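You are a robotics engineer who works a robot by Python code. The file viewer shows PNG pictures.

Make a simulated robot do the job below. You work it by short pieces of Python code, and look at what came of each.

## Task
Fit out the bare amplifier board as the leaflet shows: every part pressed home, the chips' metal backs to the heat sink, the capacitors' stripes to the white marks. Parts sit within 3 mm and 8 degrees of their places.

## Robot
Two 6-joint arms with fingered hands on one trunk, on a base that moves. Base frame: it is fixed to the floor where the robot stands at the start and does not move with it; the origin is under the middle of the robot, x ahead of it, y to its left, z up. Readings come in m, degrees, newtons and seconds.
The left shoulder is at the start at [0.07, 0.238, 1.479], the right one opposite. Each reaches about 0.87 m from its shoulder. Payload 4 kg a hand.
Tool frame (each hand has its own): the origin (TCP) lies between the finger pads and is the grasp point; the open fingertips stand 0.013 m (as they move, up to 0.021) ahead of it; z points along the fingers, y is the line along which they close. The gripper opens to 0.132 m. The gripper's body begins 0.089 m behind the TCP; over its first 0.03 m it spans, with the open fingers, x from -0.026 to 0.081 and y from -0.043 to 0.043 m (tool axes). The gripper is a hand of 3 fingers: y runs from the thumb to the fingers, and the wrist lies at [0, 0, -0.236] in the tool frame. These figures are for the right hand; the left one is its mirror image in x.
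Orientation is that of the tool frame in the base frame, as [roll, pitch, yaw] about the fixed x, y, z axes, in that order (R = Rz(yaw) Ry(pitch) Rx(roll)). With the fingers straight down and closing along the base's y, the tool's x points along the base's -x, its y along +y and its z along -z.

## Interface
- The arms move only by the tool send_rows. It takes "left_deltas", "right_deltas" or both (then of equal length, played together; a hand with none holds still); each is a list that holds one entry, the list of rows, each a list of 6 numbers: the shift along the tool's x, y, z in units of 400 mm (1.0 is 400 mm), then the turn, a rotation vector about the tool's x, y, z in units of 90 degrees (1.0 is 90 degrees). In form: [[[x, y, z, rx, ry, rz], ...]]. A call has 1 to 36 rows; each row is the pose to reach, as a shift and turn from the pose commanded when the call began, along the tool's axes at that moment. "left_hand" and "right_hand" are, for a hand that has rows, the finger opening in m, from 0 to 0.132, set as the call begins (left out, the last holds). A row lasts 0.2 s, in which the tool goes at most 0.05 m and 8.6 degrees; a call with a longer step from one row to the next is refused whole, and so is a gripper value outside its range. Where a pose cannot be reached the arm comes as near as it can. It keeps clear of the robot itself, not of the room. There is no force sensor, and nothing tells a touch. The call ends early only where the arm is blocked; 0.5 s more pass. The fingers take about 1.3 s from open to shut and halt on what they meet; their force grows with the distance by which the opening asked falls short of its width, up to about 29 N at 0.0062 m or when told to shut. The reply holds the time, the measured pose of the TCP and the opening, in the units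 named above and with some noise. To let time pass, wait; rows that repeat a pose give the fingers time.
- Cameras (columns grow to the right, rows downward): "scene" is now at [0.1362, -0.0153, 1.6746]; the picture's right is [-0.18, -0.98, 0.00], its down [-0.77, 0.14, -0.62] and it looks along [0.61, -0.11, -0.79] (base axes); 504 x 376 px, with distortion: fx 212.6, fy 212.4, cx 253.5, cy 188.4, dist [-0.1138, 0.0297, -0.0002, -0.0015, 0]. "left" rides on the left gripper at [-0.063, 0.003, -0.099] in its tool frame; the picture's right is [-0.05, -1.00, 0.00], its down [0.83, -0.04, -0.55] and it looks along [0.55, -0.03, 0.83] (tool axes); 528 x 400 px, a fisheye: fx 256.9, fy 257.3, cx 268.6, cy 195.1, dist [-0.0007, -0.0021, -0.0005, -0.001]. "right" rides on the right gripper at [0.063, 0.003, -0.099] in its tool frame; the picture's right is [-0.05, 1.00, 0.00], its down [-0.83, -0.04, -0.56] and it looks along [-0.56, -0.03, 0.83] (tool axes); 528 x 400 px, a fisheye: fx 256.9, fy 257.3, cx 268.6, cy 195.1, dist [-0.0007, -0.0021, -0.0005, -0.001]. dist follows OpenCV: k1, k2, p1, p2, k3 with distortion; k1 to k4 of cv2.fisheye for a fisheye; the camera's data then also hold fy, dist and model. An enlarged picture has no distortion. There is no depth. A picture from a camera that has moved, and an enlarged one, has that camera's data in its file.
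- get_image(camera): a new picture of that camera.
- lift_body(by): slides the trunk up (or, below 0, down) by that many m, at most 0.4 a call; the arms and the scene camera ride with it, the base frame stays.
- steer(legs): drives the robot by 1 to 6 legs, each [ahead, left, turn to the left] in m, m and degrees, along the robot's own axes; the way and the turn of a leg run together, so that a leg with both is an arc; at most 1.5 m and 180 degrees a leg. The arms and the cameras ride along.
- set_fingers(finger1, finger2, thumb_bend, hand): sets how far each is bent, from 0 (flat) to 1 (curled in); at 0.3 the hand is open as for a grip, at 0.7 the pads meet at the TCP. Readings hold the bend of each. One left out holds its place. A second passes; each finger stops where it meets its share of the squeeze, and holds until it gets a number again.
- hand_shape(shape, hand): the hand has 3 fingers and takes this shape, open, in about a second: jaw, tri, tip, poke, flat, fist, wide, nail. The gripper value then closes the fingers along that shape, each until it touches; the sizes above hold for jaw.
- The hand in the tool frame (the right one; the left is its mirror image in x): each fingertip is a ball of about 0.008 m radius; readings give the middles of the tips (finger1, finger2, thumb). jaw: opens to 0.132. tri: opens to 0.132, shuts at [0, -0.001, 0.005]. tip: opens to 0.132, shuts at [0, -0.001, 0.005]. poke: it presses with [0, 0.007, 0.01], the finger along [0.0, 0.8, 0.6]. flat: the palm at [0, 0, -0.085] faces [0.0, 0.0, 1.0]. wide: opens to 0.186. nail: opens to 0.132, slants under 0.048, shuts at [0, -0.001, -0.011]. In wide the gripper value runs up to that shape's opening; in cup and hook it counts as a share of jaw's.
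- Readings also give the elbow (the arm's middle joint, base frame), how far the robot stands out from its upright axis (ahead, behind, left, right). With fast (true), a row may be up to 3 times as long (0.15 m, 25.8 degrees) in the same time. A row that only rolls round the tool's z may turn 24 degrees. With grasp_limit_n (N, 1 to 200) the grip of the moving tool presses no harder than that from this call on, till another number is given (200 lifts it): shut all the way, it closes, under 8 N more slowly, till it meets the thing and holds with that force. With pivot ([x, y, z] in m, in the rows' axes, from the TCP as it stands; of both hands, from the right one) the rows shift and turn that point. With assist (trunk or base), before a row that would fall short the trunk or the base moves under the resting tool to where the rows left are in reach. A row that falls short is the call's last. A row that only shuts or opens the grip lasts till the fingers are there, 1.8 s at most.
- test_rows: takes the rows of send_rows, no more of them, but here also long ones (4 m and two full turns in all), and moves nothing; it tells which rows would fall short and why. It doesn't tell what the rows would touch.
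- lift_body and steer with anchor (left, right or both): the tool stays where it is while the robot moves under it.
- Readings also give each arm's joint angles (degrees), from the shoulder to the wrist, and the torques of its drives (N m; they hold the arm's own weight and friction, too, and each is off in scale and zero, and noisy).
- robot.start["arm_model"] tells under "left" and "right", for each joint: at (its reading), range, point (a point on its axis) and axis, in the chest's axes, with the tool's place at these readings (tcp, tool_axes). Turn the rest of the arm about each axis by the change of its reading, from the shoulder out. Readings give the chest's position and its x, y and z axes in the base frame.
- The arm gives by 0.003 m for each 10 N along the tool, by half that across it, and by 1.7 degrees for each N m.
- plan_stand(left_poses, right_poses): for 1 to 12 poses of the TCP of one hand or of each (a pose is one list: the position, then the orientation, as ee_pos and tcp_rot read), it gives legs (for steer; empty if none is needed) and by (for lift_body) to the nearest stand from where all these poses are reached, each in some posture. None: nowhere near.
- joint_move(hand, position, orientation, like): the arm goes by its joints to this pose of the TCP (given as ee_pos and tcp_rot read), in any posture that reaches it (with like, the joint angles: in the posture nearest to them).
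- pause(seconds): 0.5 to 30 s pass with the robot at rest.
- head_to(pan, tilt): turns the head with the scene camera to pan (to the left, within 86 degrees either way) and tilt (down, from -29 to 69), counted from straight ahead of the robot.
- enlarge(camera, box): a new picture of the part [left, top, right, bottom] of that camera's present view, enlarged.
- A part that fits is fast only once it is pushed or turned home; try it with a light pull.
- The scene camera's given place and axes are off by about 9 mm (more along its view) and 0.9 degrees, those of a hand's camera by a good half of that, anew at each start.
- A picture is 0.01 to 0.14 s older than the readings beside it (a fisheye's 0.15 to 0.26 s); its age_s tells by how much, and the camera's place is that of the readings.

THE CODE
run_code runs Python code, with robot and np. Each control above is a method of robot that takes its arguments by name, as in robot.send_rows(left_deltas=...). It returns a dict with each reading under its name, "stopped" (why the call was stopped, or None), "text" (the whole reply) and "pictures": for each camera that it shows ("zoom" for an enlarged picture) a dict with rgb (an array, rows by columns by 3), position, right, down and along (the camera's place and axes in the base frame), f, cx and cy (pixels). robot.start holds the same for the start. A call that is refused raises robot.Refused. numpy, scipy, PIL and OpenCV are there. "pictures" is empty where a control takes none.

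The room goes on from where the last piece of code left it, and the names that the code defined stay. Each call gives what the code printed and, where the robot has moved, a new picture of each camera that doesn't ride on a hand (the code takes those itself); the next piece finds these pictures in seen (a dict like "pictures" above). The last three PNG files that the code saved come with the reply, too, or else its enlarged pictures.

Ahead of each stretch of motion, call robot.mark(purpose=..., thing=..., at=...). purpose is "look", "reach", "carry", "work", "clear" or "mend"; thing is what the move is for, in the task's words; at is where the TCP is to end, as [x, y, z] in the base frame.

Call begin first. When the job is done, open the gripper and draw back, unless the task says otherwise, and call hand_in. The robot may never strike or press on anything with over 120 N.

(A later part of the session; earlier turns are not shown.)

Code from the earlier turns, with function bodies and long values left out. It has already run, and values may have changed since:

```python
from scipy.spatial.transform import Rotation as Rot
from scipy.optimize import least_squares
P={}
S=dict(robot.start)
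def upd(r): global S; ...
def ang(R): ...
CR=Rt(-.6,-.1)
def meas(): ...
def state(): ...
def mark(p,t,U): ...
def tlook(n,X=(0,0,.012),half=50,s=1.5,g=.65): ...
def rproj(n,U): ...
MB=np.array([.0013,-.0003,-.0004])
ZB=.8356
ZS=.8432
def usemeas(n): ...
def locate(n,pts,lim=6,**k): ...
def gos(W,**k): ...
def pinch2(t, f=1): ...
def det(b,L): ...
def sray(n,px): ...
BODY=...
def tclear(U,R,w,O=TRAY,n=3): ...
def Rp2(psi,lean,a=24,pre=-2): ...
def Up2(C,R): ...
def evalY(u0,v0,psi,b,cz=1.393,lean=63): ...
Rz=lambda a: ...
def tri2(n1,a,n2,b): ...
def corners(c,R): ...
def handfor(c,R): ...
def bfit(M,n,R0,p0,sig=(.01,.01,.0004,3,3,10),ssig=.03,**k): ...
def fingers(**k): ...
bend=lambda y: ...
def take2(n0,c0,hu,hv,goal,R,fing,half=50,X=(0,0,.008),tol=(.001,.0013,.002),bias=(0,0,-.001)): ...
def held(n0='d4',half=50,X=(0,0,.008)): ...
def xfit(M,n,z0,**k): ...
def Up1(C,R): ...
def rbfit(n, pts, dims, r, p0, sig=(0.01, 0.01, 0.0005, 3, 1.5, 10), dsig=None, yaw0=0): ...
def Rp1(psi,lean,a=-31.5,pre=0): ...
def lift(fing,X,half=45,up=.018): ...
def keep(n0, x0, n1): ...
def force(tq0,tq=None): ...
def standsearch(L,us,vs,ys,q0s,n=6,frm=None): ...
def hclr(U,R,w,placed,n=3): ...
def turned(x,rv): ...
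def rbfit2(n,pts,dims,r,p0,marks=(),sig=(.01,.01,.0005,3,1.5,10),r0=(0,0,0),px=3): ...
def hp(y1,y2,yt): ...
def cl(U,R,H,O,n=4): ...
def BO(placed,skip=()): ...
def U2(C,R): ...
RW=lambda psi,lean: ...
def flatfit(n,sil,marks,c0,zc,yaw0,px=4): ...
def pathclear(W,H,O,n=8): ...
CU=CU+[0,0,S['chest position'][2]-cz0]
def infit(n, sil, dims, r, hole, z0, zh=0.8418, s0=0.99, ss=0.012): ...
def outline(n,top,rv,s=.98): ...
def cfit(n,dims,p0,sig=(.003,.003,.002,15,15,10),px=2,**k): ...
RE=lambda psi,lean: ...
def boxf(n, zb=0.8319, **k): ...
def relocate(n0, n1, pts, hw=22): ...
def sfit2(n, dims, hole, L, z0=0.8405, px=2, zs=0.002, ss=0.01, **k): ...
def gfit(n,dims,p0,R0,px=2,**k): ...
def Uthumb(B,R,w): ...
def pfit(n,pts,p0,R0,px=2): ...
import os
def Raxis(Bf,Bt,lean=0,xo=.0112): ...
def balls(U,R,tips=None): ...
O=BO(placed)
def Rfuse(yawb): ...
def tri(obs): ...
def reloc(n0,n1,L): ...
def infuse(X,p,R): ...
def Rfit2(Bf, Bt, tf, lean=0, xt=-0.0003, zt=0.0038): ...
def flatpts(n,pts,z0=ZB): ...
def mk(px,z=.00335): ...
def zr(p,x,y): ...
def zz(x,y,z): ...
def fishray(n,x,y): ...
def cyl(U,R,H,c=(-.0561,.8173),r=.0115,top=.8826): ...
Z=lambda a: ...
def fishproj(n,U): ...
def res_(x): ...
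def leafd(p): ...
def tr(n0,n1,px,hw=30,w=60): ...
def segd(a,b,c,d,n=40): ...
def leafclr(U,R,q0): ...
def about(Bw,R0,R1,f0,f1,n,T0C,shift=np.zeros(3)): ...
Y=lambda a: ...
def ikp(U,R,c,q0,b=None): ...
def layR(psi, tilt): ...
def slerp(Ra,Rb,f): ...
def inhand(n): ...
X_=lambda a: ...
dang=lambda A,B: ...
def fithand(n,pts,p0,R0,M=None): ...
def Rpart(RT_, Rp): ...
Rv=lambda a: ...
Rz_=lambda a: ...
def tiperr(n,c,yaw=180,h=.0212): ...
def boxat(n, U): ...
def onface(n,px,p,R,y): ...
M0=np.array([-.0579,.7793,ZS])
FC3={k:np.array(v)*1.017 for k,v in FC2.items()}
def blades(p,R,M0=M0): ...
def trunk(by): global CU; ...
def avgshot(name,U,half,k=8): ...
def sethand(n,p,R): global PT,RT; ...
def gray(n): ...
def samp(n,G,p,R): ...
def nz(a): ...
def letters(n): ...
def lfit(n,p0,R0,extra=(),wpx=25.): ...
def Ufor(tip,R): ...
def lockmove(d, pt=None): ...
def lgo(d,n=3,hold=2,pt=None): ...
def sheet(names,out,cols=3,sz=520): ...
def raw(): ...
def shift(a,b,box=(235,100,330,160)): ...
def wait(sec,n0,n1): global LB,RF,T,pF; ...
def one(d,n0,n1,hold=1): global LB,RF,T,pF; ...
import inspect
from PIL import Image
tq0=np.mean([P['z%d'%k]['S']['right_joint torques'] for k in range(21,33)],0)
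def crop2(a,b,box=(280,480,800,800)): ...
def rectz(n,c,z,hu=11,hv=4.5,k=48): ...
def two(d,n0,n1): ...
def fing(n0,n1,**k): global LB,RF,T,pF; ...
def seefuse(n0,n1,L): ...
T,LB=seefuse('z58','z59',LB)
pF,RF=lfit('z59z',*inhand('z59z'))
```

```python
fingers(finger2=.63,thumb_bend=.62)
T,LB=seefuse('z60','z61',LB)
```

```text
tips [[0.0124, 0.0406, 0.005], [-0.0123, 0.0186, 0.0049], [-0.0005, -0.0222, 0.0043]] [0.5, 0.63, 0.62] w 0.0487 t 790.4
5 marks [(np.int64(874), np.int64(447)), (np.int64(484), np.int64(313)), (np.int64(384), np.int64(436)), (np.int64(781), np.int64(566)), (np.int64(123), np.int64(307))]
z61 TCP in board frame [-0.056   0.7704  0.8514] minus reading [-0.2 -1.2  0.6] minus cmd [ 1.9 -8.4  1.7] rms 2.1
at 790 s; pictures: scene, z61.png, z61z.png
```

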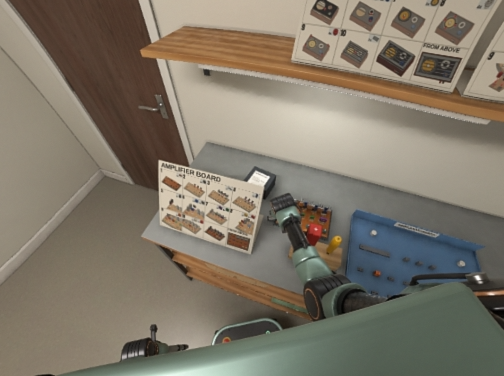

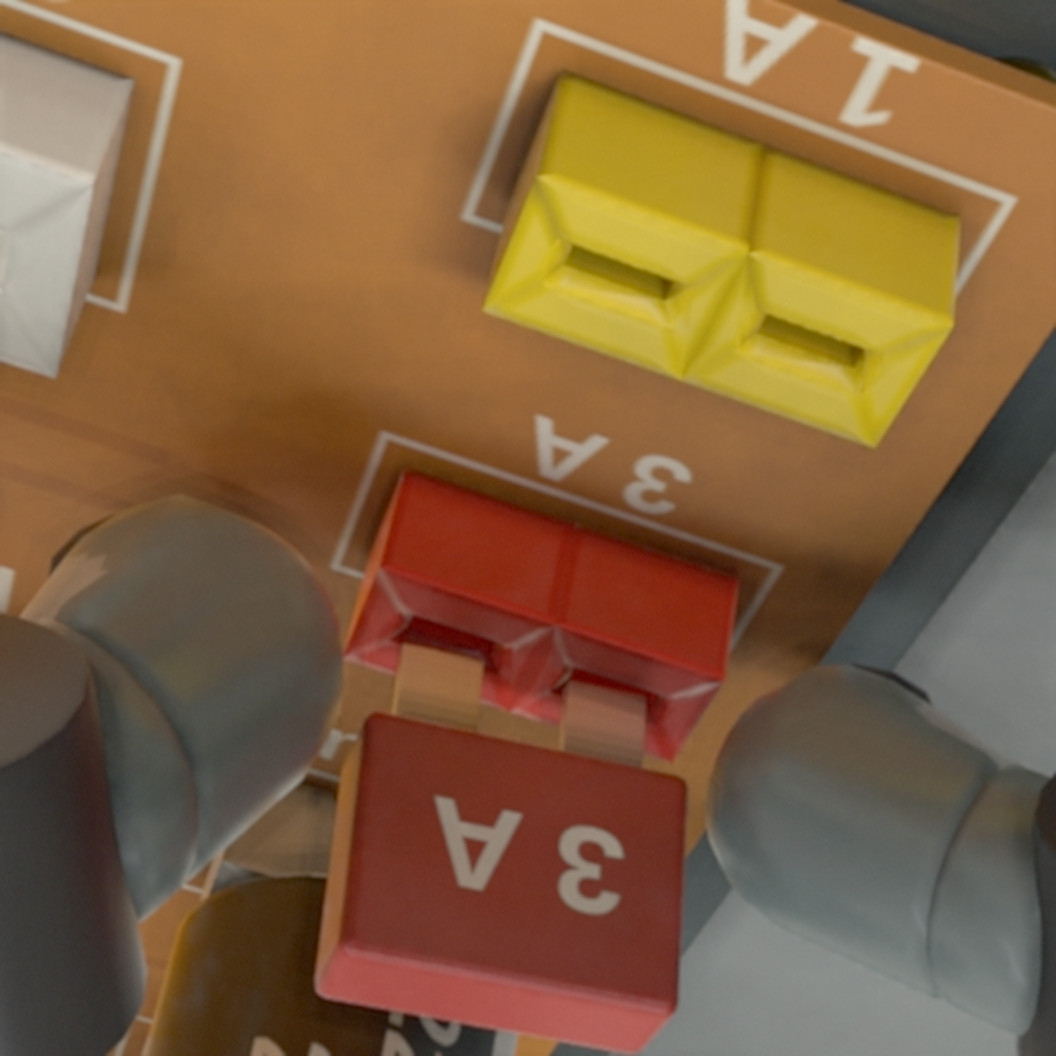

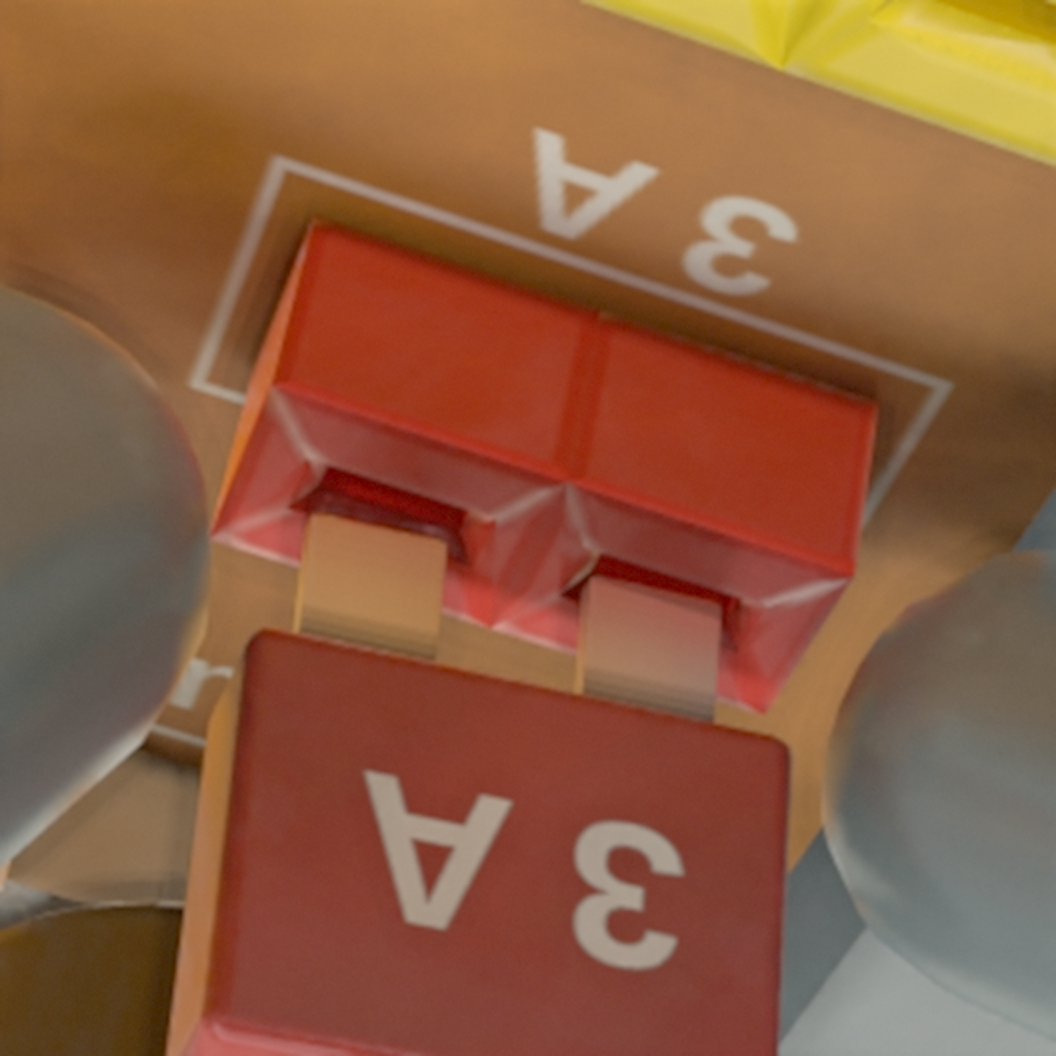

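```python
T,LB=seefuse('z61','z62',LB);print(robot.get_image(camera='right')['pictures']['right'].get('age_s'))
```

```text
5 marks [(np.int64(874), np.int64(447)), (np.int64(484), np.int64(313)), (np.int64(384), np.int64(436)), (np.int64(781), np.int64(566)), (np.int64(123), np.int64(307))]
z62 TCP in board frame [-0.056   0.7704  0.8514] minus reading [-0.2 -1.2  0.6] minus cmd [ 1.9 -8.4  1.7] rms 2.1
0.201
at 790 s; pictures: z62.png, z62z.png
```

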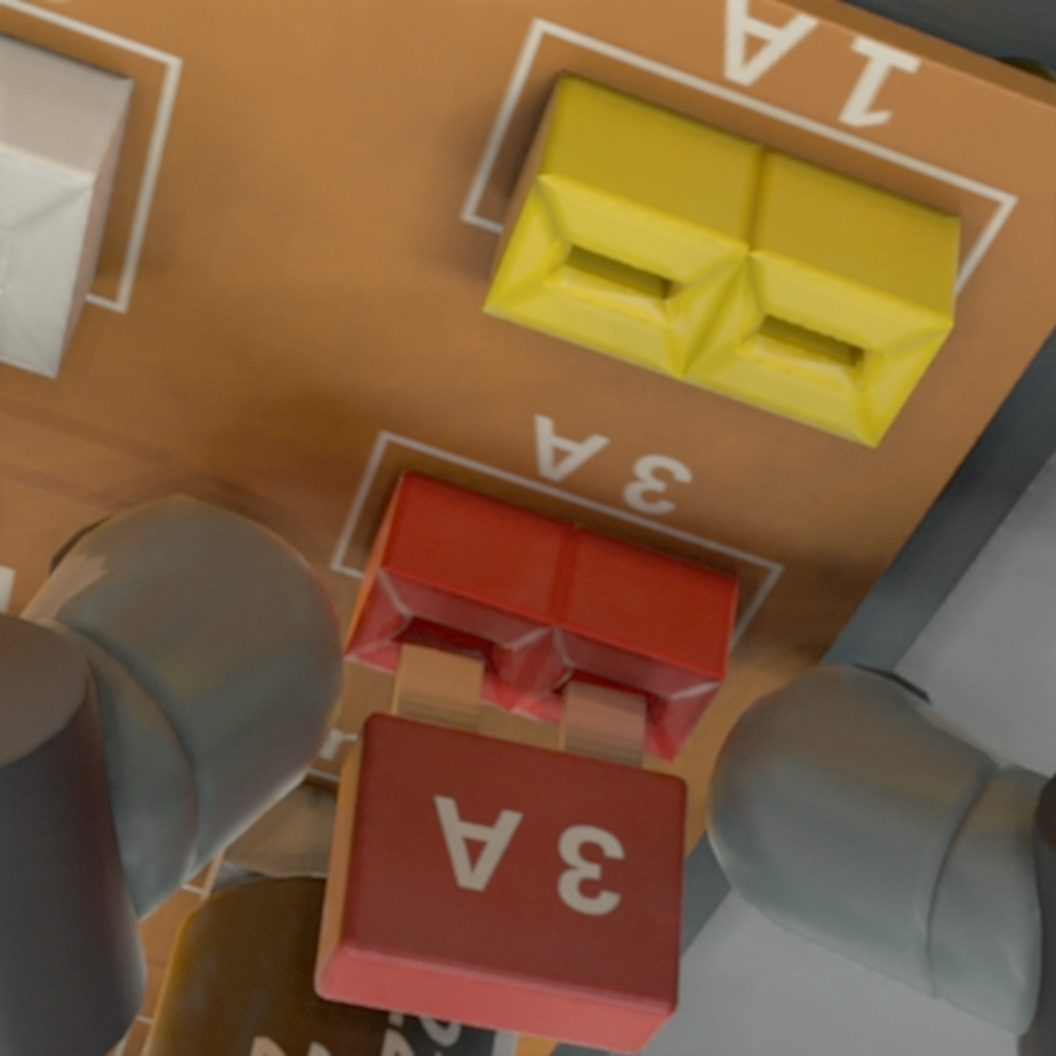

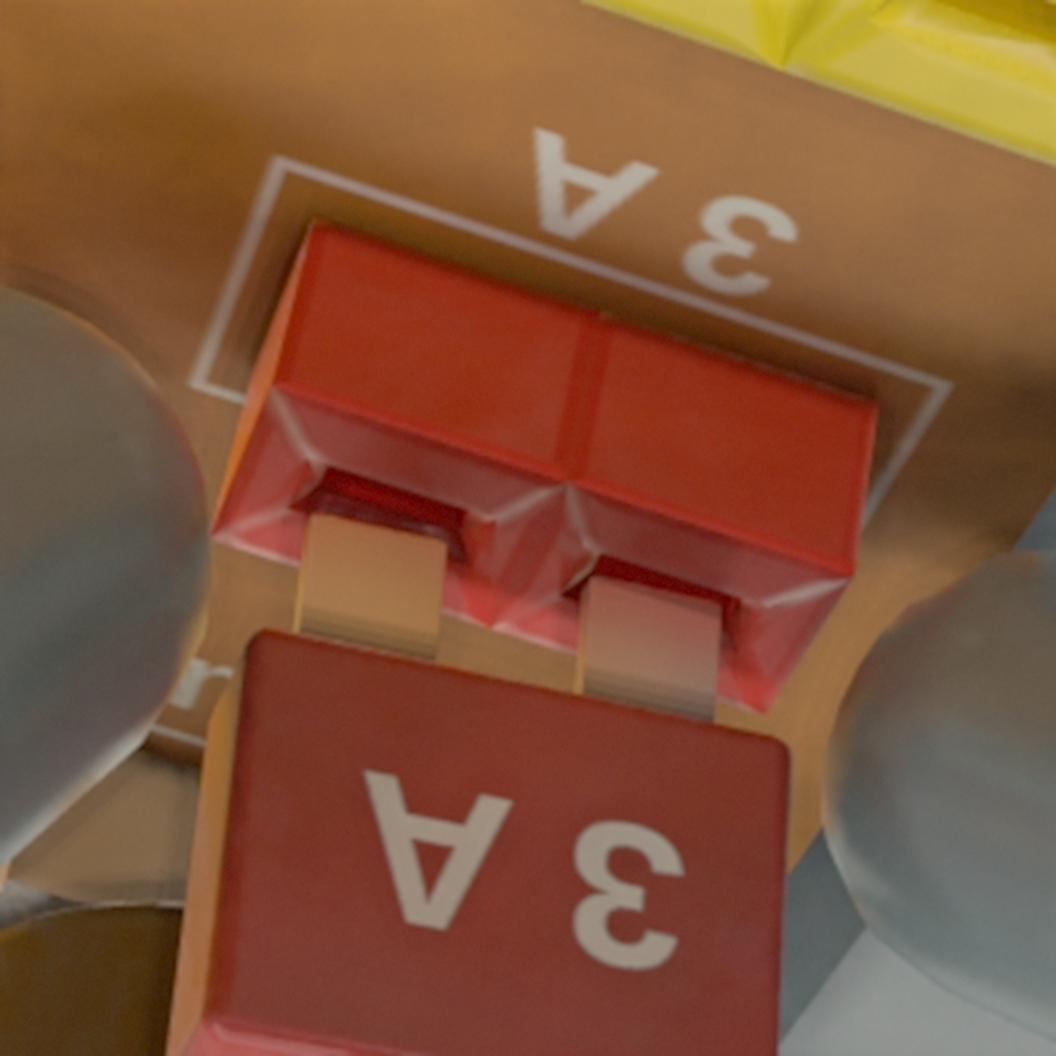

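```python
upd(robot.pause(seconds=.5));state()
T,LB=seefuse('z62','z63',LB)
```

```text
cmd [-0.058   0.7787  0.8497] meas-cmd mm [ 0.8 -6.8  1.5] ang [-66.36  20.51  12.87] w 0.0488 q [13.1, -6.1, 0.0, 68.4, -20.1, -63.0, -76.0] t 790.9
5 marks [(np.int64(875), np.int64(444)), (np.int64(485), np.int64(310)), (np.int64(385), np.int64(434)), (np.int64(782), np.int64(564)), (np.int64(124), np.int64(305))]
z63 TCP in board frame [-0.056   0.7704  0.8515] minus reading [-0.2 -1.2  0.7] minus cmd [ 1.9 -8.3  1.8] rms 1.9
at 791 s; pictures: scene, z63.png, z63z.png
```

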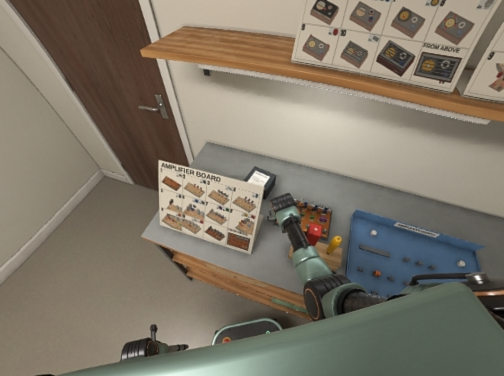

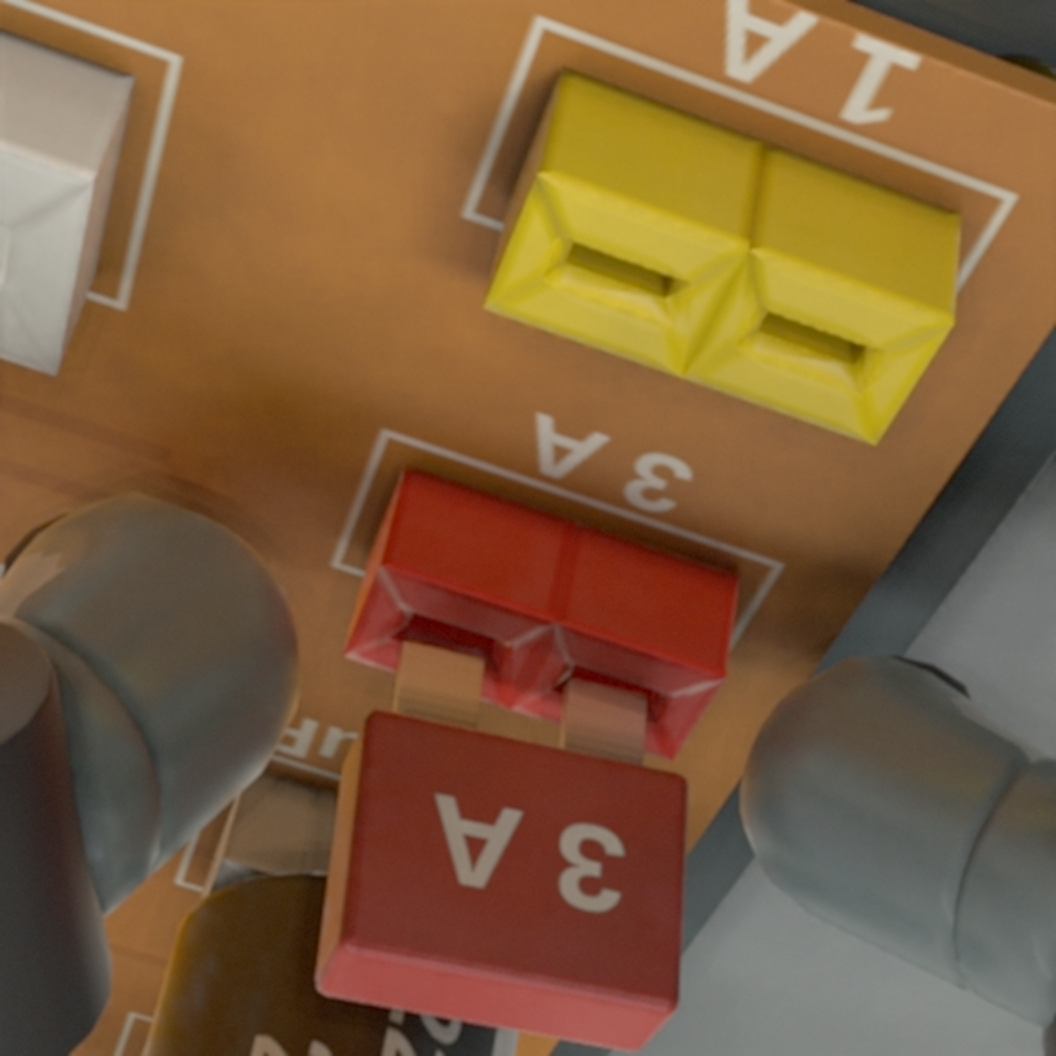

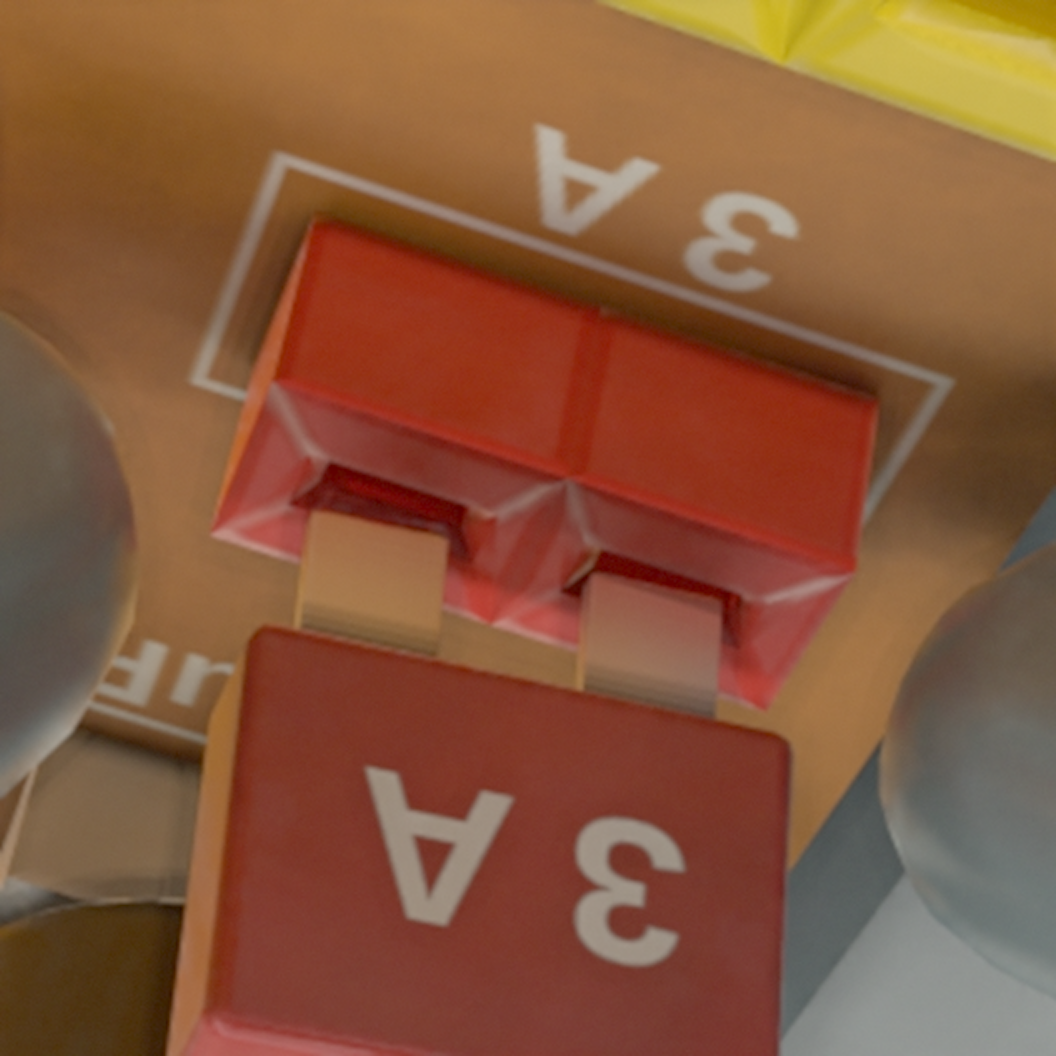

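```python
p0,R0=inhand('z63z')
def ptfit(obs,p0,R0):
    def res(x):
        p=p0+x[:3];R=Rot.from_rotvec(x[3:])*R0
        return np.concatenate([(rproj(n,p+R.apply(FC3[k])-P[n]['T'])[0]-b)*w for n,k,b,w in obs])
    s=least_squares(res,np.zeros(6),x_scale=[.0003]*3+[.02]*3);print(s.fun.round(0));return p0+s.x[:3],Rot.from_rotvec(s.x[3:])*R0
obs=[('z63z','Lo',(313,510),1),('z63z','Li',(448,537),1),('z63z','Ri',(590,572),1),('z63z','Ro',(722,600),1),('z63z','A1',(368,768),1),('z63z','A2',(513,794),1),('z63z','mb',(250,624),.5),('z63z','lb',(794,736),.5),('z63','fb',(340,945),.5),('z63','nb',(678,1006),.5),('z63','ff',(317,992),.5),('z63','nf',(642,1050),.5)]
p1,R1=ptfit(obs,p0,R0);blades(p1,R1)
pF,RF=lfit('z63z',p1,R1);blades(pF,RF)
Image.fromarray(np.vstack([rectz(n+'z',M0,ZS,hv=5) for n in('z60','z63')])).save('cmp.png')
```

```text
[-1. -1.  1.  3. -1. -1.  0. -1. -5. -2.  3.  3.  5. -1.  0. -2.  2. -0.  0.  0.  1. -0. -1. -0.]
Lo [7.8  1.05 0.74] Ro [-7.22  0.76 -0.87] mid [ 0.29  0.91 -0.07] rot [-5.7 -6.4  0.8]
z63z res 0.1 Lo [7.74 1.16 0.83] Ro [-7.3   0.82 -0.66] mid [0.22 0.99 0.08] rot [-4.3 -5.9  1.1]
at 791 s; pictures: cmp.png
```

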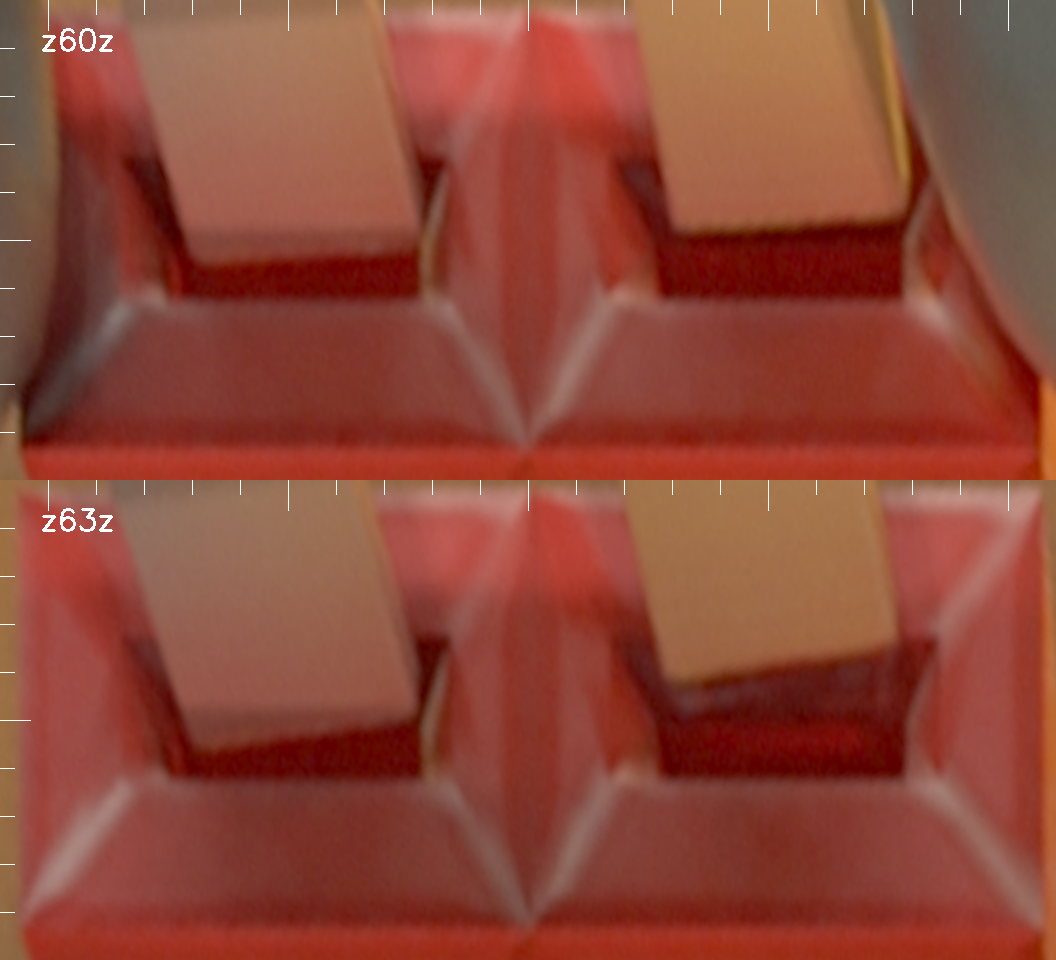

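```python
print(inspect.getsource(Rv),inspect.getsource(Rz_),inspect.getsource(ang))
pF=(pF+p1)/2;RF=Rot.from_matrix([RF.as_matrix(),R1.as_matrix()]).mean();print('top',((pF-M0)*1000).round(1))
tipsS=[[.0124,.0406,.005],[-.012,.008,.005],[0,-.009,.004]]
Rm=P['z63']['CR']
for dy in (0,8,11,14):
    R=Rz_(dy)@Rm;B=balls(np.zeros(3),R,tipsS)*1000;print(dy,B.round(1).tolist(),'diff',(B[2]-B[1]).round(1))
print(((balls(T,Rm)-M0)*1000).round(1))
```

```text
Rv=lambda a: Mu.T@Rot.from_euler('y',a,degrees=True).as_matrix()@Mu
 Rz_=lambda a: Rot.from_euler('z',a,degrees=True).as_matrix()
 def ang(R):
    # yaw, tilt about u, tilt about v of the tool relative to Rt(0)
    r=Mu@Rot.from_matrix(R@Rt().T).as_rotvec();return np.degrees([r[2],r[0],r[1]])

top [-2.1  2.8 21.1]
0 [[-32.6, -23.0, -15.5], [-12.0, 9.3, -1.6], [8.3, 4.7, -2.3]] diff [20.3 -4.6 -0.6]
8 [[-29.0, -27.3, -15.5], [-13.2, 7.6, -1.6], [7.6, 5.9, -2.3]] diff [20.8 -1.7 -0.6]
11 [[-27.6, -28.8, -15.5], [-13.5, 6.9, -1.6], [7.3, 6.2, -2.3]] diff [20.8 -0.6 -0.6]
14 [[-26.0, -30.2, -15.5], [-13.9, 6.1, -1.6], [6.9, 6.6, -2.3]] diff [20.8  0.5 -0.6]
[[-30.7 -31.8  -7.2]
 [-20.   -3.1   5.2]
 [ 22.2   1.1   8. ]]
at 791 s; pictures: none, as the robot has not moved
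```

```python
OF2=np.array([.002,-.0081,.0024])
Rp=Rv(-3.5)@Rz_(12.5)@CR;Rpm=Rv(-3.5)@Rz_(12.5)@Rm
Bo=balls(np.zeros(3),Rpm,tipsS);mid=Bo[1:].mean(0);print(Bo.round(4))
Tt=M0+[-.0016,.0023,.0355]-mid;Ut=Tt-OF2;print(Ut,CU)
W=[(CU+[.0012,0,.005],CR),(CU+[.001,.001,.023],CR),(Ut,Rp)]
O2_={k:v for k,v in O.items() if k!='fuse'};print(pathclear(W,hp(.0406,.0186,-.0222),O2_));print(cl(Tt-[0,0,.012],Rpm,hp(.0406,.008,-.009),O2_))
mark('work','red fuse',Ut-[0,0,.012])
gos(W,step=.008,blend=.004,hold=0)
fingers(finger2=.70,thumb_bend=.70)
upd(robot.pause(seconds=.5));state()
tlook('z64',X=(0,0,.030),half=70,s=2);usemeas('z64')
```

```text
[[-0.0258 -0.0295 -0.0171]
 [-0.0136  0.0065 -0.0025]
 [ 0.0072  0.0064 -0.0018]]
[-0.0583  0.7832  0.8784] [-0.058   0.7787  0.8497]
[(1.5, 'C2:1.5#0'), (2.6, 'C2:2.6#0'), (3.4, 'ledge:3.4#21')]
A1:9.0#21 board:10.0#21 A3:15.4#0 C2:15.8#0
cmd [-0.0583  0.7832  0.8784] meas-cmd mm [-0.2 -6.   2. ] ang [-53.62  20.51  11.69] w 0.0488 q [12.3, -5.6, 0.0, 75.0, -17.1, -67.6, -91.6] t 793.9
tips [[0.0124, 0.0406, 0.005], [-0.0119, 0.0134, 0.0062], [0.0002, -0.0165, 0.0048]] [0.5, 0.66, 0.67] w 0.0435 t 795.1
cmd [-0.0583  0.7832  0.8784] meas-cmd mm [-0.4 -5.9  1.8] ang [-53.58  20.57  11.71] w 0.0396 q [12.3, -5.6, 0.0, 74.9, -17.1, -67.6, -91.6] t 795.6
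at 796 s; pictures: scene, z64.png
```

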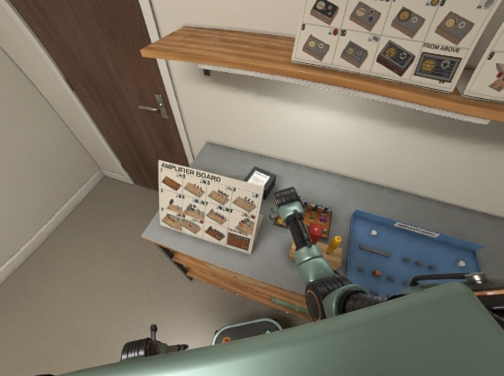

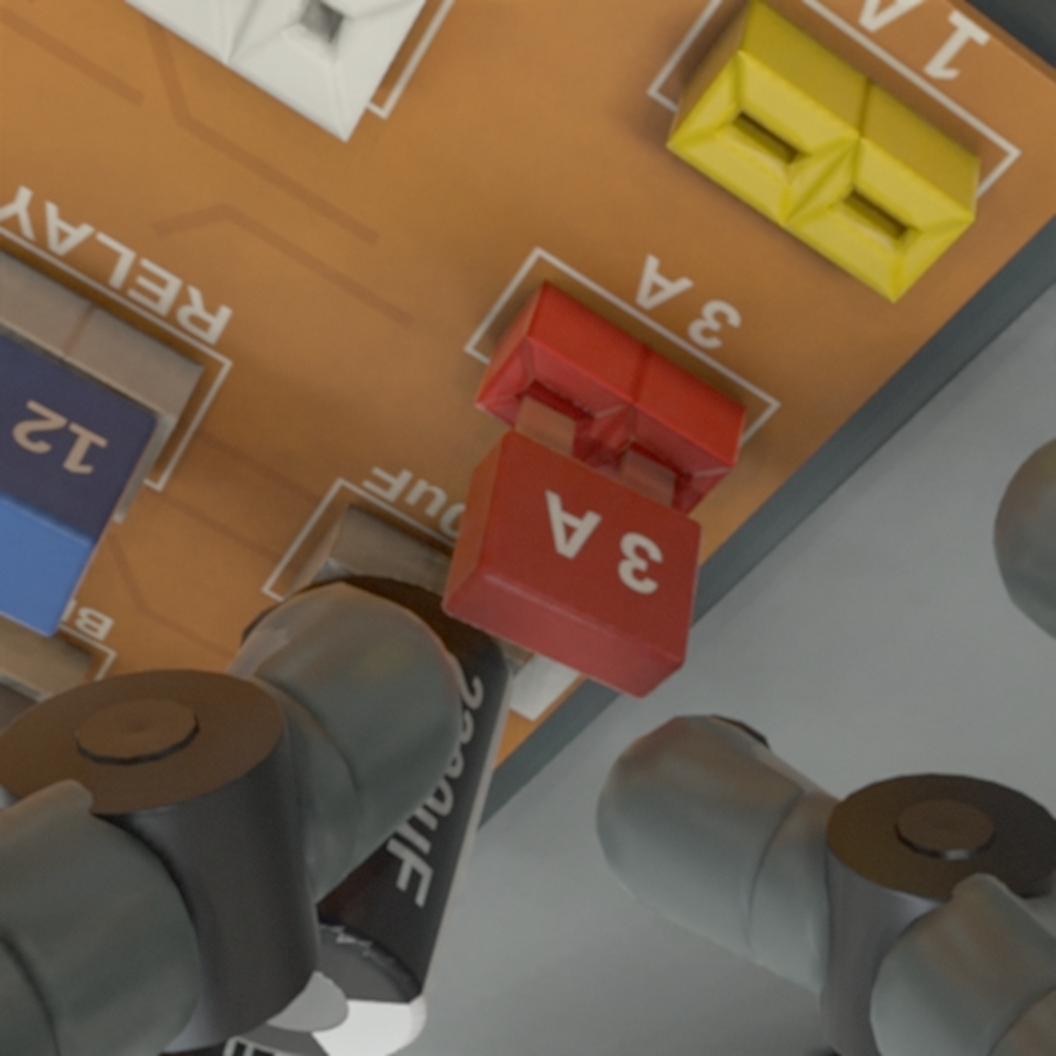

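```python
L64=[((-.0455,.7726,ZB),(539,250)),((-.0703,.7726,ZB),(778,404)),((-.0455,.7851,ZB),(467,348)),((-.0455,.7552,ZB),(650,93)),((-.0701,.7422,ZB),(1017,153)),((-.0293,.7697,ZB),(384,116)),((-.0429,.8073,ZB),(342,481))]
P['z64']['T']=meas()[0]+MB
T=locate('z64',L64);P['z64']['T']=T
for k in('Lo','Li','Ri','Ro','fb','nb','ff','nf','mb','lb','A1','A2'): print(k,rproj('z64',pF+RF.apply(FC3[k])-T)[0].round(0))
tlook('z64z',X=(0,0,.026),half=33,s=2,g=.6);usemeas('z64z');P['z64z']['T']=T;P['z64z']['CR']=P['z64']['CR']
p2,R2=lfit('z64z',pF,RF);blades(p2,R2);print(((p2-M0)*1000).round(1))
print(S['right_fingertips'],((balls(T,P['z64']['CR'],tipsS)-M0)*1000).round(1))
```

```text
z64 TCP in board frame [-0.0571  0.7756  0.8803] minus reading [ 0.3 -1.4  0.5] minus cmd [ 1.3 -7.6  1.9] rms 1.2
Lo [521. 399.]
Li [572. 425.]
Ri [624. 451.]
Ro [672. 475.]
fb [474. 573.]
nb [682. 667.]
ff [437. 615.]
nf [639. 703.]
mb [505. 429.]
lb [701. 525.]
A1 [540. 494.]
A2 [596. 521.]
z64z res 0.056 Lo [7.44 1.04 0.09] Ro [-7.6   0.81 -1.43] mid [-0.08  0.92 -0.67] rot [-4.8 -6.   0.6]
[-2.4  2.7 20.5]
[[0.0124, 0.0406, 0.005], [-0.0123, 0.0111, 0.0059], [-0.0002, -0.0115, 0.0051]] [[-25.1 -32.9  19.9]
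 [-12.7   2.9  34.7]
 [  8.1   2.8  35.3]]
at 796 s; pictures: z64z.png
```

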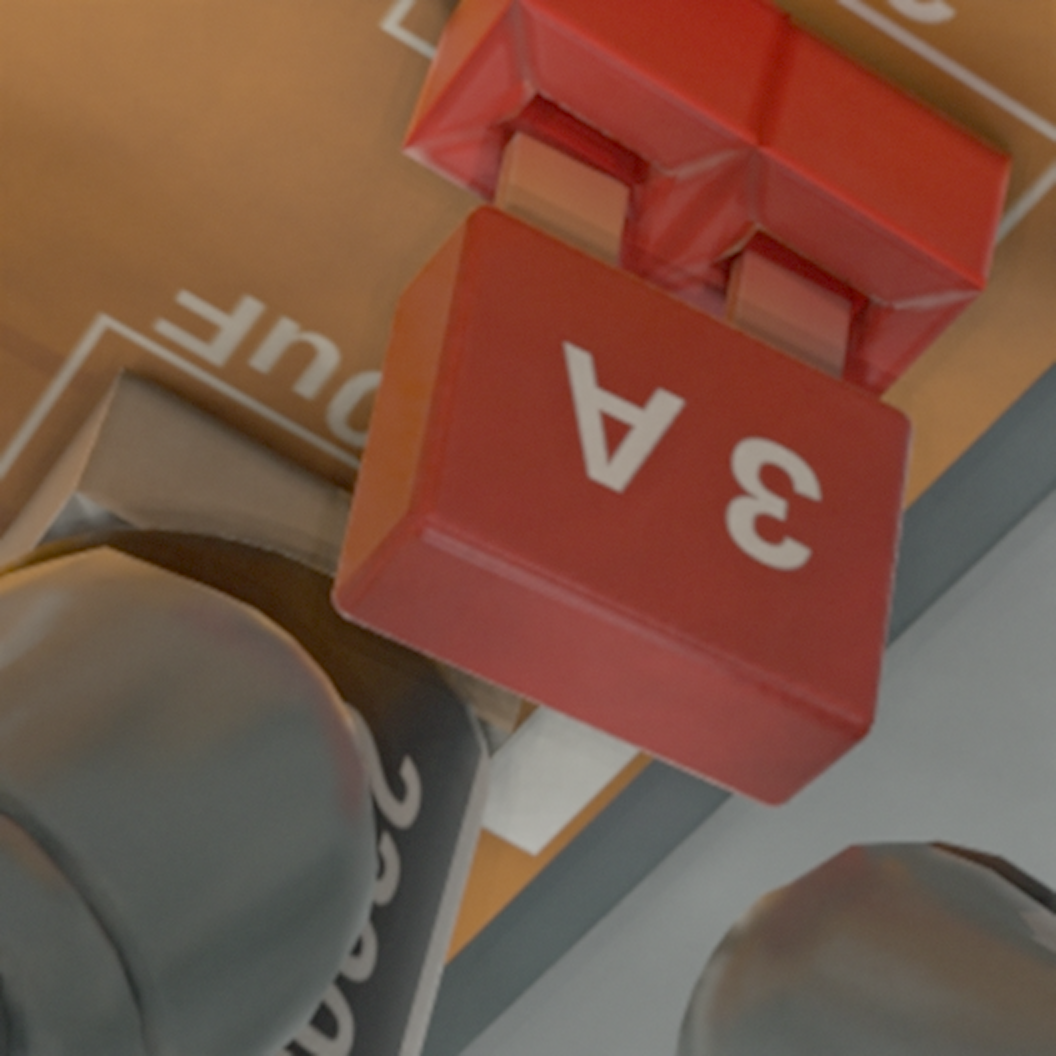

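```python
tqF=np.array(S['right_joint torques']);U0=CU.copy()
gos([U0+[0,0,-.0033],U0+[.0022,-.0002,-.0055],U0+[.0022,-.0006,-.008]],n=6,blend=.001,hold=1,limit=200)
T,L64=seefuse('z64','z65',L64);pF,RF=lfit('z65z',p2,R2);blades(pF,RF);print(force(tq0),S['right_fingertips'],((balls(T,P['z65']['CR'])-M0)*1000).round(1))
```

```text
cmd [-0.0561  0.7826  0.8704] meas-cmd mm [-1.1 -4.6  6. ] ang [-53.52  20.64  12.05] w 0.0367 q [12.1, -5.2, 0.0, 74.3, -16.8, -66.4, -91.3] t 797.5
4 marks [(np.int64(572), np.int64(89)), (np.int64(893), np.int64(293)), (np.int64(475), np.int64(218)), (np.int64(303), np.int64(390))]
z65 TCP in board frame [-0.0544  0.7767  0.876 ] minus reading [ 1.6 -1.  -0.1] minus cmd [ 1.8 -5.9  5.6] rms 1.4
z65z res 0.063 Lo [ 7.    1.46 -0.67] Ro [-7.75  0.98 -3.95] mid [-0.37  1.22 -2.31] rot [-12.4 -12.9   0.5]
[ 2.6 -3.1 -2.1] [[0.0124, 0.0406, 0.005], [-0.0121, 0.011, 0.0071], [0.0004, -0.0087, 0.0041]] [[-22.4 -31.8  15.6]
 [-12.6   3.2  27.9]
 [ 10.8   3.4  30.7]]
at 798 s; pictures: scene, z65.png, z65z.png
```

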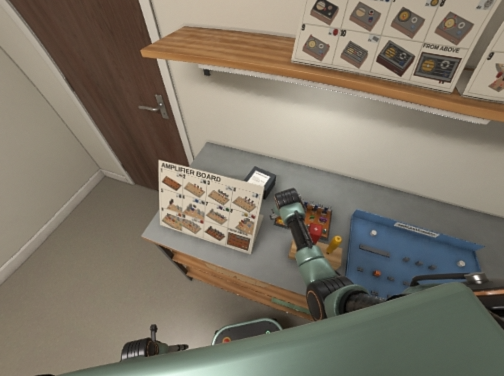

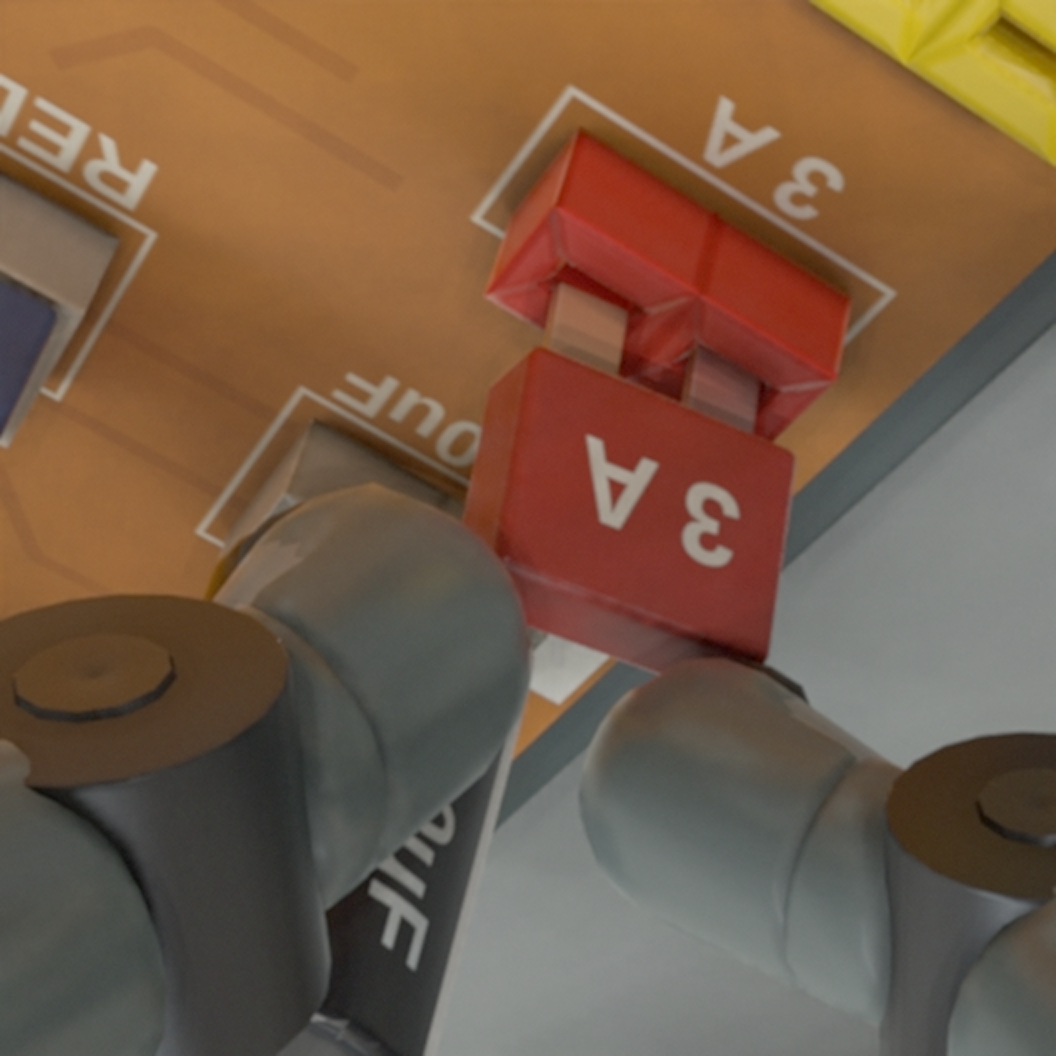

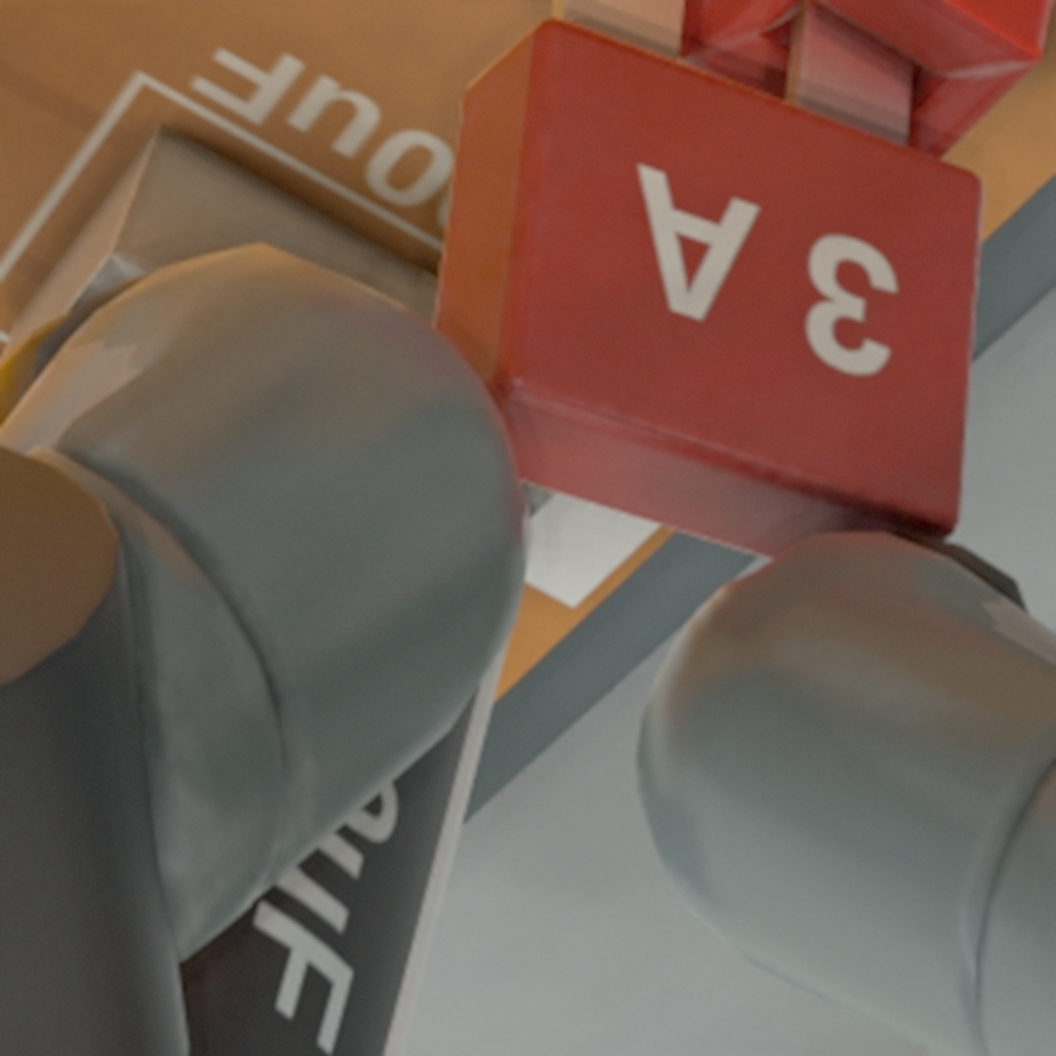

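```python
print(((pF-M0)*1000).round(1))
Rc=P['z64']['CR'];bt=balls(np.zeros(3),Rc,tipsS)[2];OF2=np.array([.0015,-.0077,.002])
tgt=pF+RF.apply([-.002,0,0])+[0,-.0003,0];print(((tgt-M0)*1000).round(1))
Tt=np.r_[tgt[:2],M0[2]+.034]-bt;Ut=Tt-OF2;print(Ut,CU)
Hs=hp(.0406,.008,-.009);print(cl(Tt-[0,0,.005],Rc,np.vstack([Hs,BODY]),O2_,6));print(cl(Tt+[.005,-.005,-.012],Rc,np.vstack([Hs,BODY]),O2_,6))
mark('mend','red fuse',Ut)
gos([CU+[0,0,.0075],Ut],step=.007,blend=.003,hold=1)
T,L64=seefuse('z65','z66',L64);pF,RF=lfit('z66z',pF,RF);blades(pF,RF);print(((pF-M0)*1000).round(1),force(tq0),S['right_fingertips'],((balls(T,P['z66']['CR'])-M0)*1000).round(1))
```

```text
[-5.2  5.7 18. ]
[-3.2  5.5 18.4]
[-0.0699  0.7861  0.877 ] [-0.0561  0.7826  0.8704]
leafB:11.6#84 C2:12.6#0 A3:20.6#0 board:20.7#21 A1:22.1#21 ledge:23.3#21
board:12.2#21 A3:13.6#0 A1:14.8#21 ledge:15.1#21 leafB:16.6#84 C2:17.6#0
cmd [-0.0699  0.7861  0.877 ] meas-cmd mm [ 0.7 -6.2  1. ] ang [-53.57  20.42  11.59] w 0.0367 q [13.9, -6.4, 0.0, 72.4, -18.2, -66.9, -90.9] t 799.0
3 marks [(np.int64(769), np.int64(149)), (np.int64(343), np.int64(73)), (np.int64(181), np.int64(264))]
z66 TCP in board frame [-0.0664  0.7791  0.8789] minus reading [ 1.5 -0.5  1.3] minus cmd [ 3.5 -7.   1.9] rms 1.7
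z66z res 0.886 Lo [  2.1   10.94 -16.72] Ro [-12.97   9.98 -17.48] mid [ -5.43  10.46 -17.1 ] rot [-19.9  -3.7   3.1]
[-7.1 17.7  2.9] [-0.8  0.9 -0.5] [[0.0124, 0.0406, 0.005], [-0.0118, 0.0068, 0.0049], [0.0004, -0.0087, 0.0041]] [[-34.4 -29.6  18.5]
 [-20.9   6.8  33.5]
 [ -1.2   5.8  33.6]]
at 799 s; pictures: scene, z66.png, z66z.png
```

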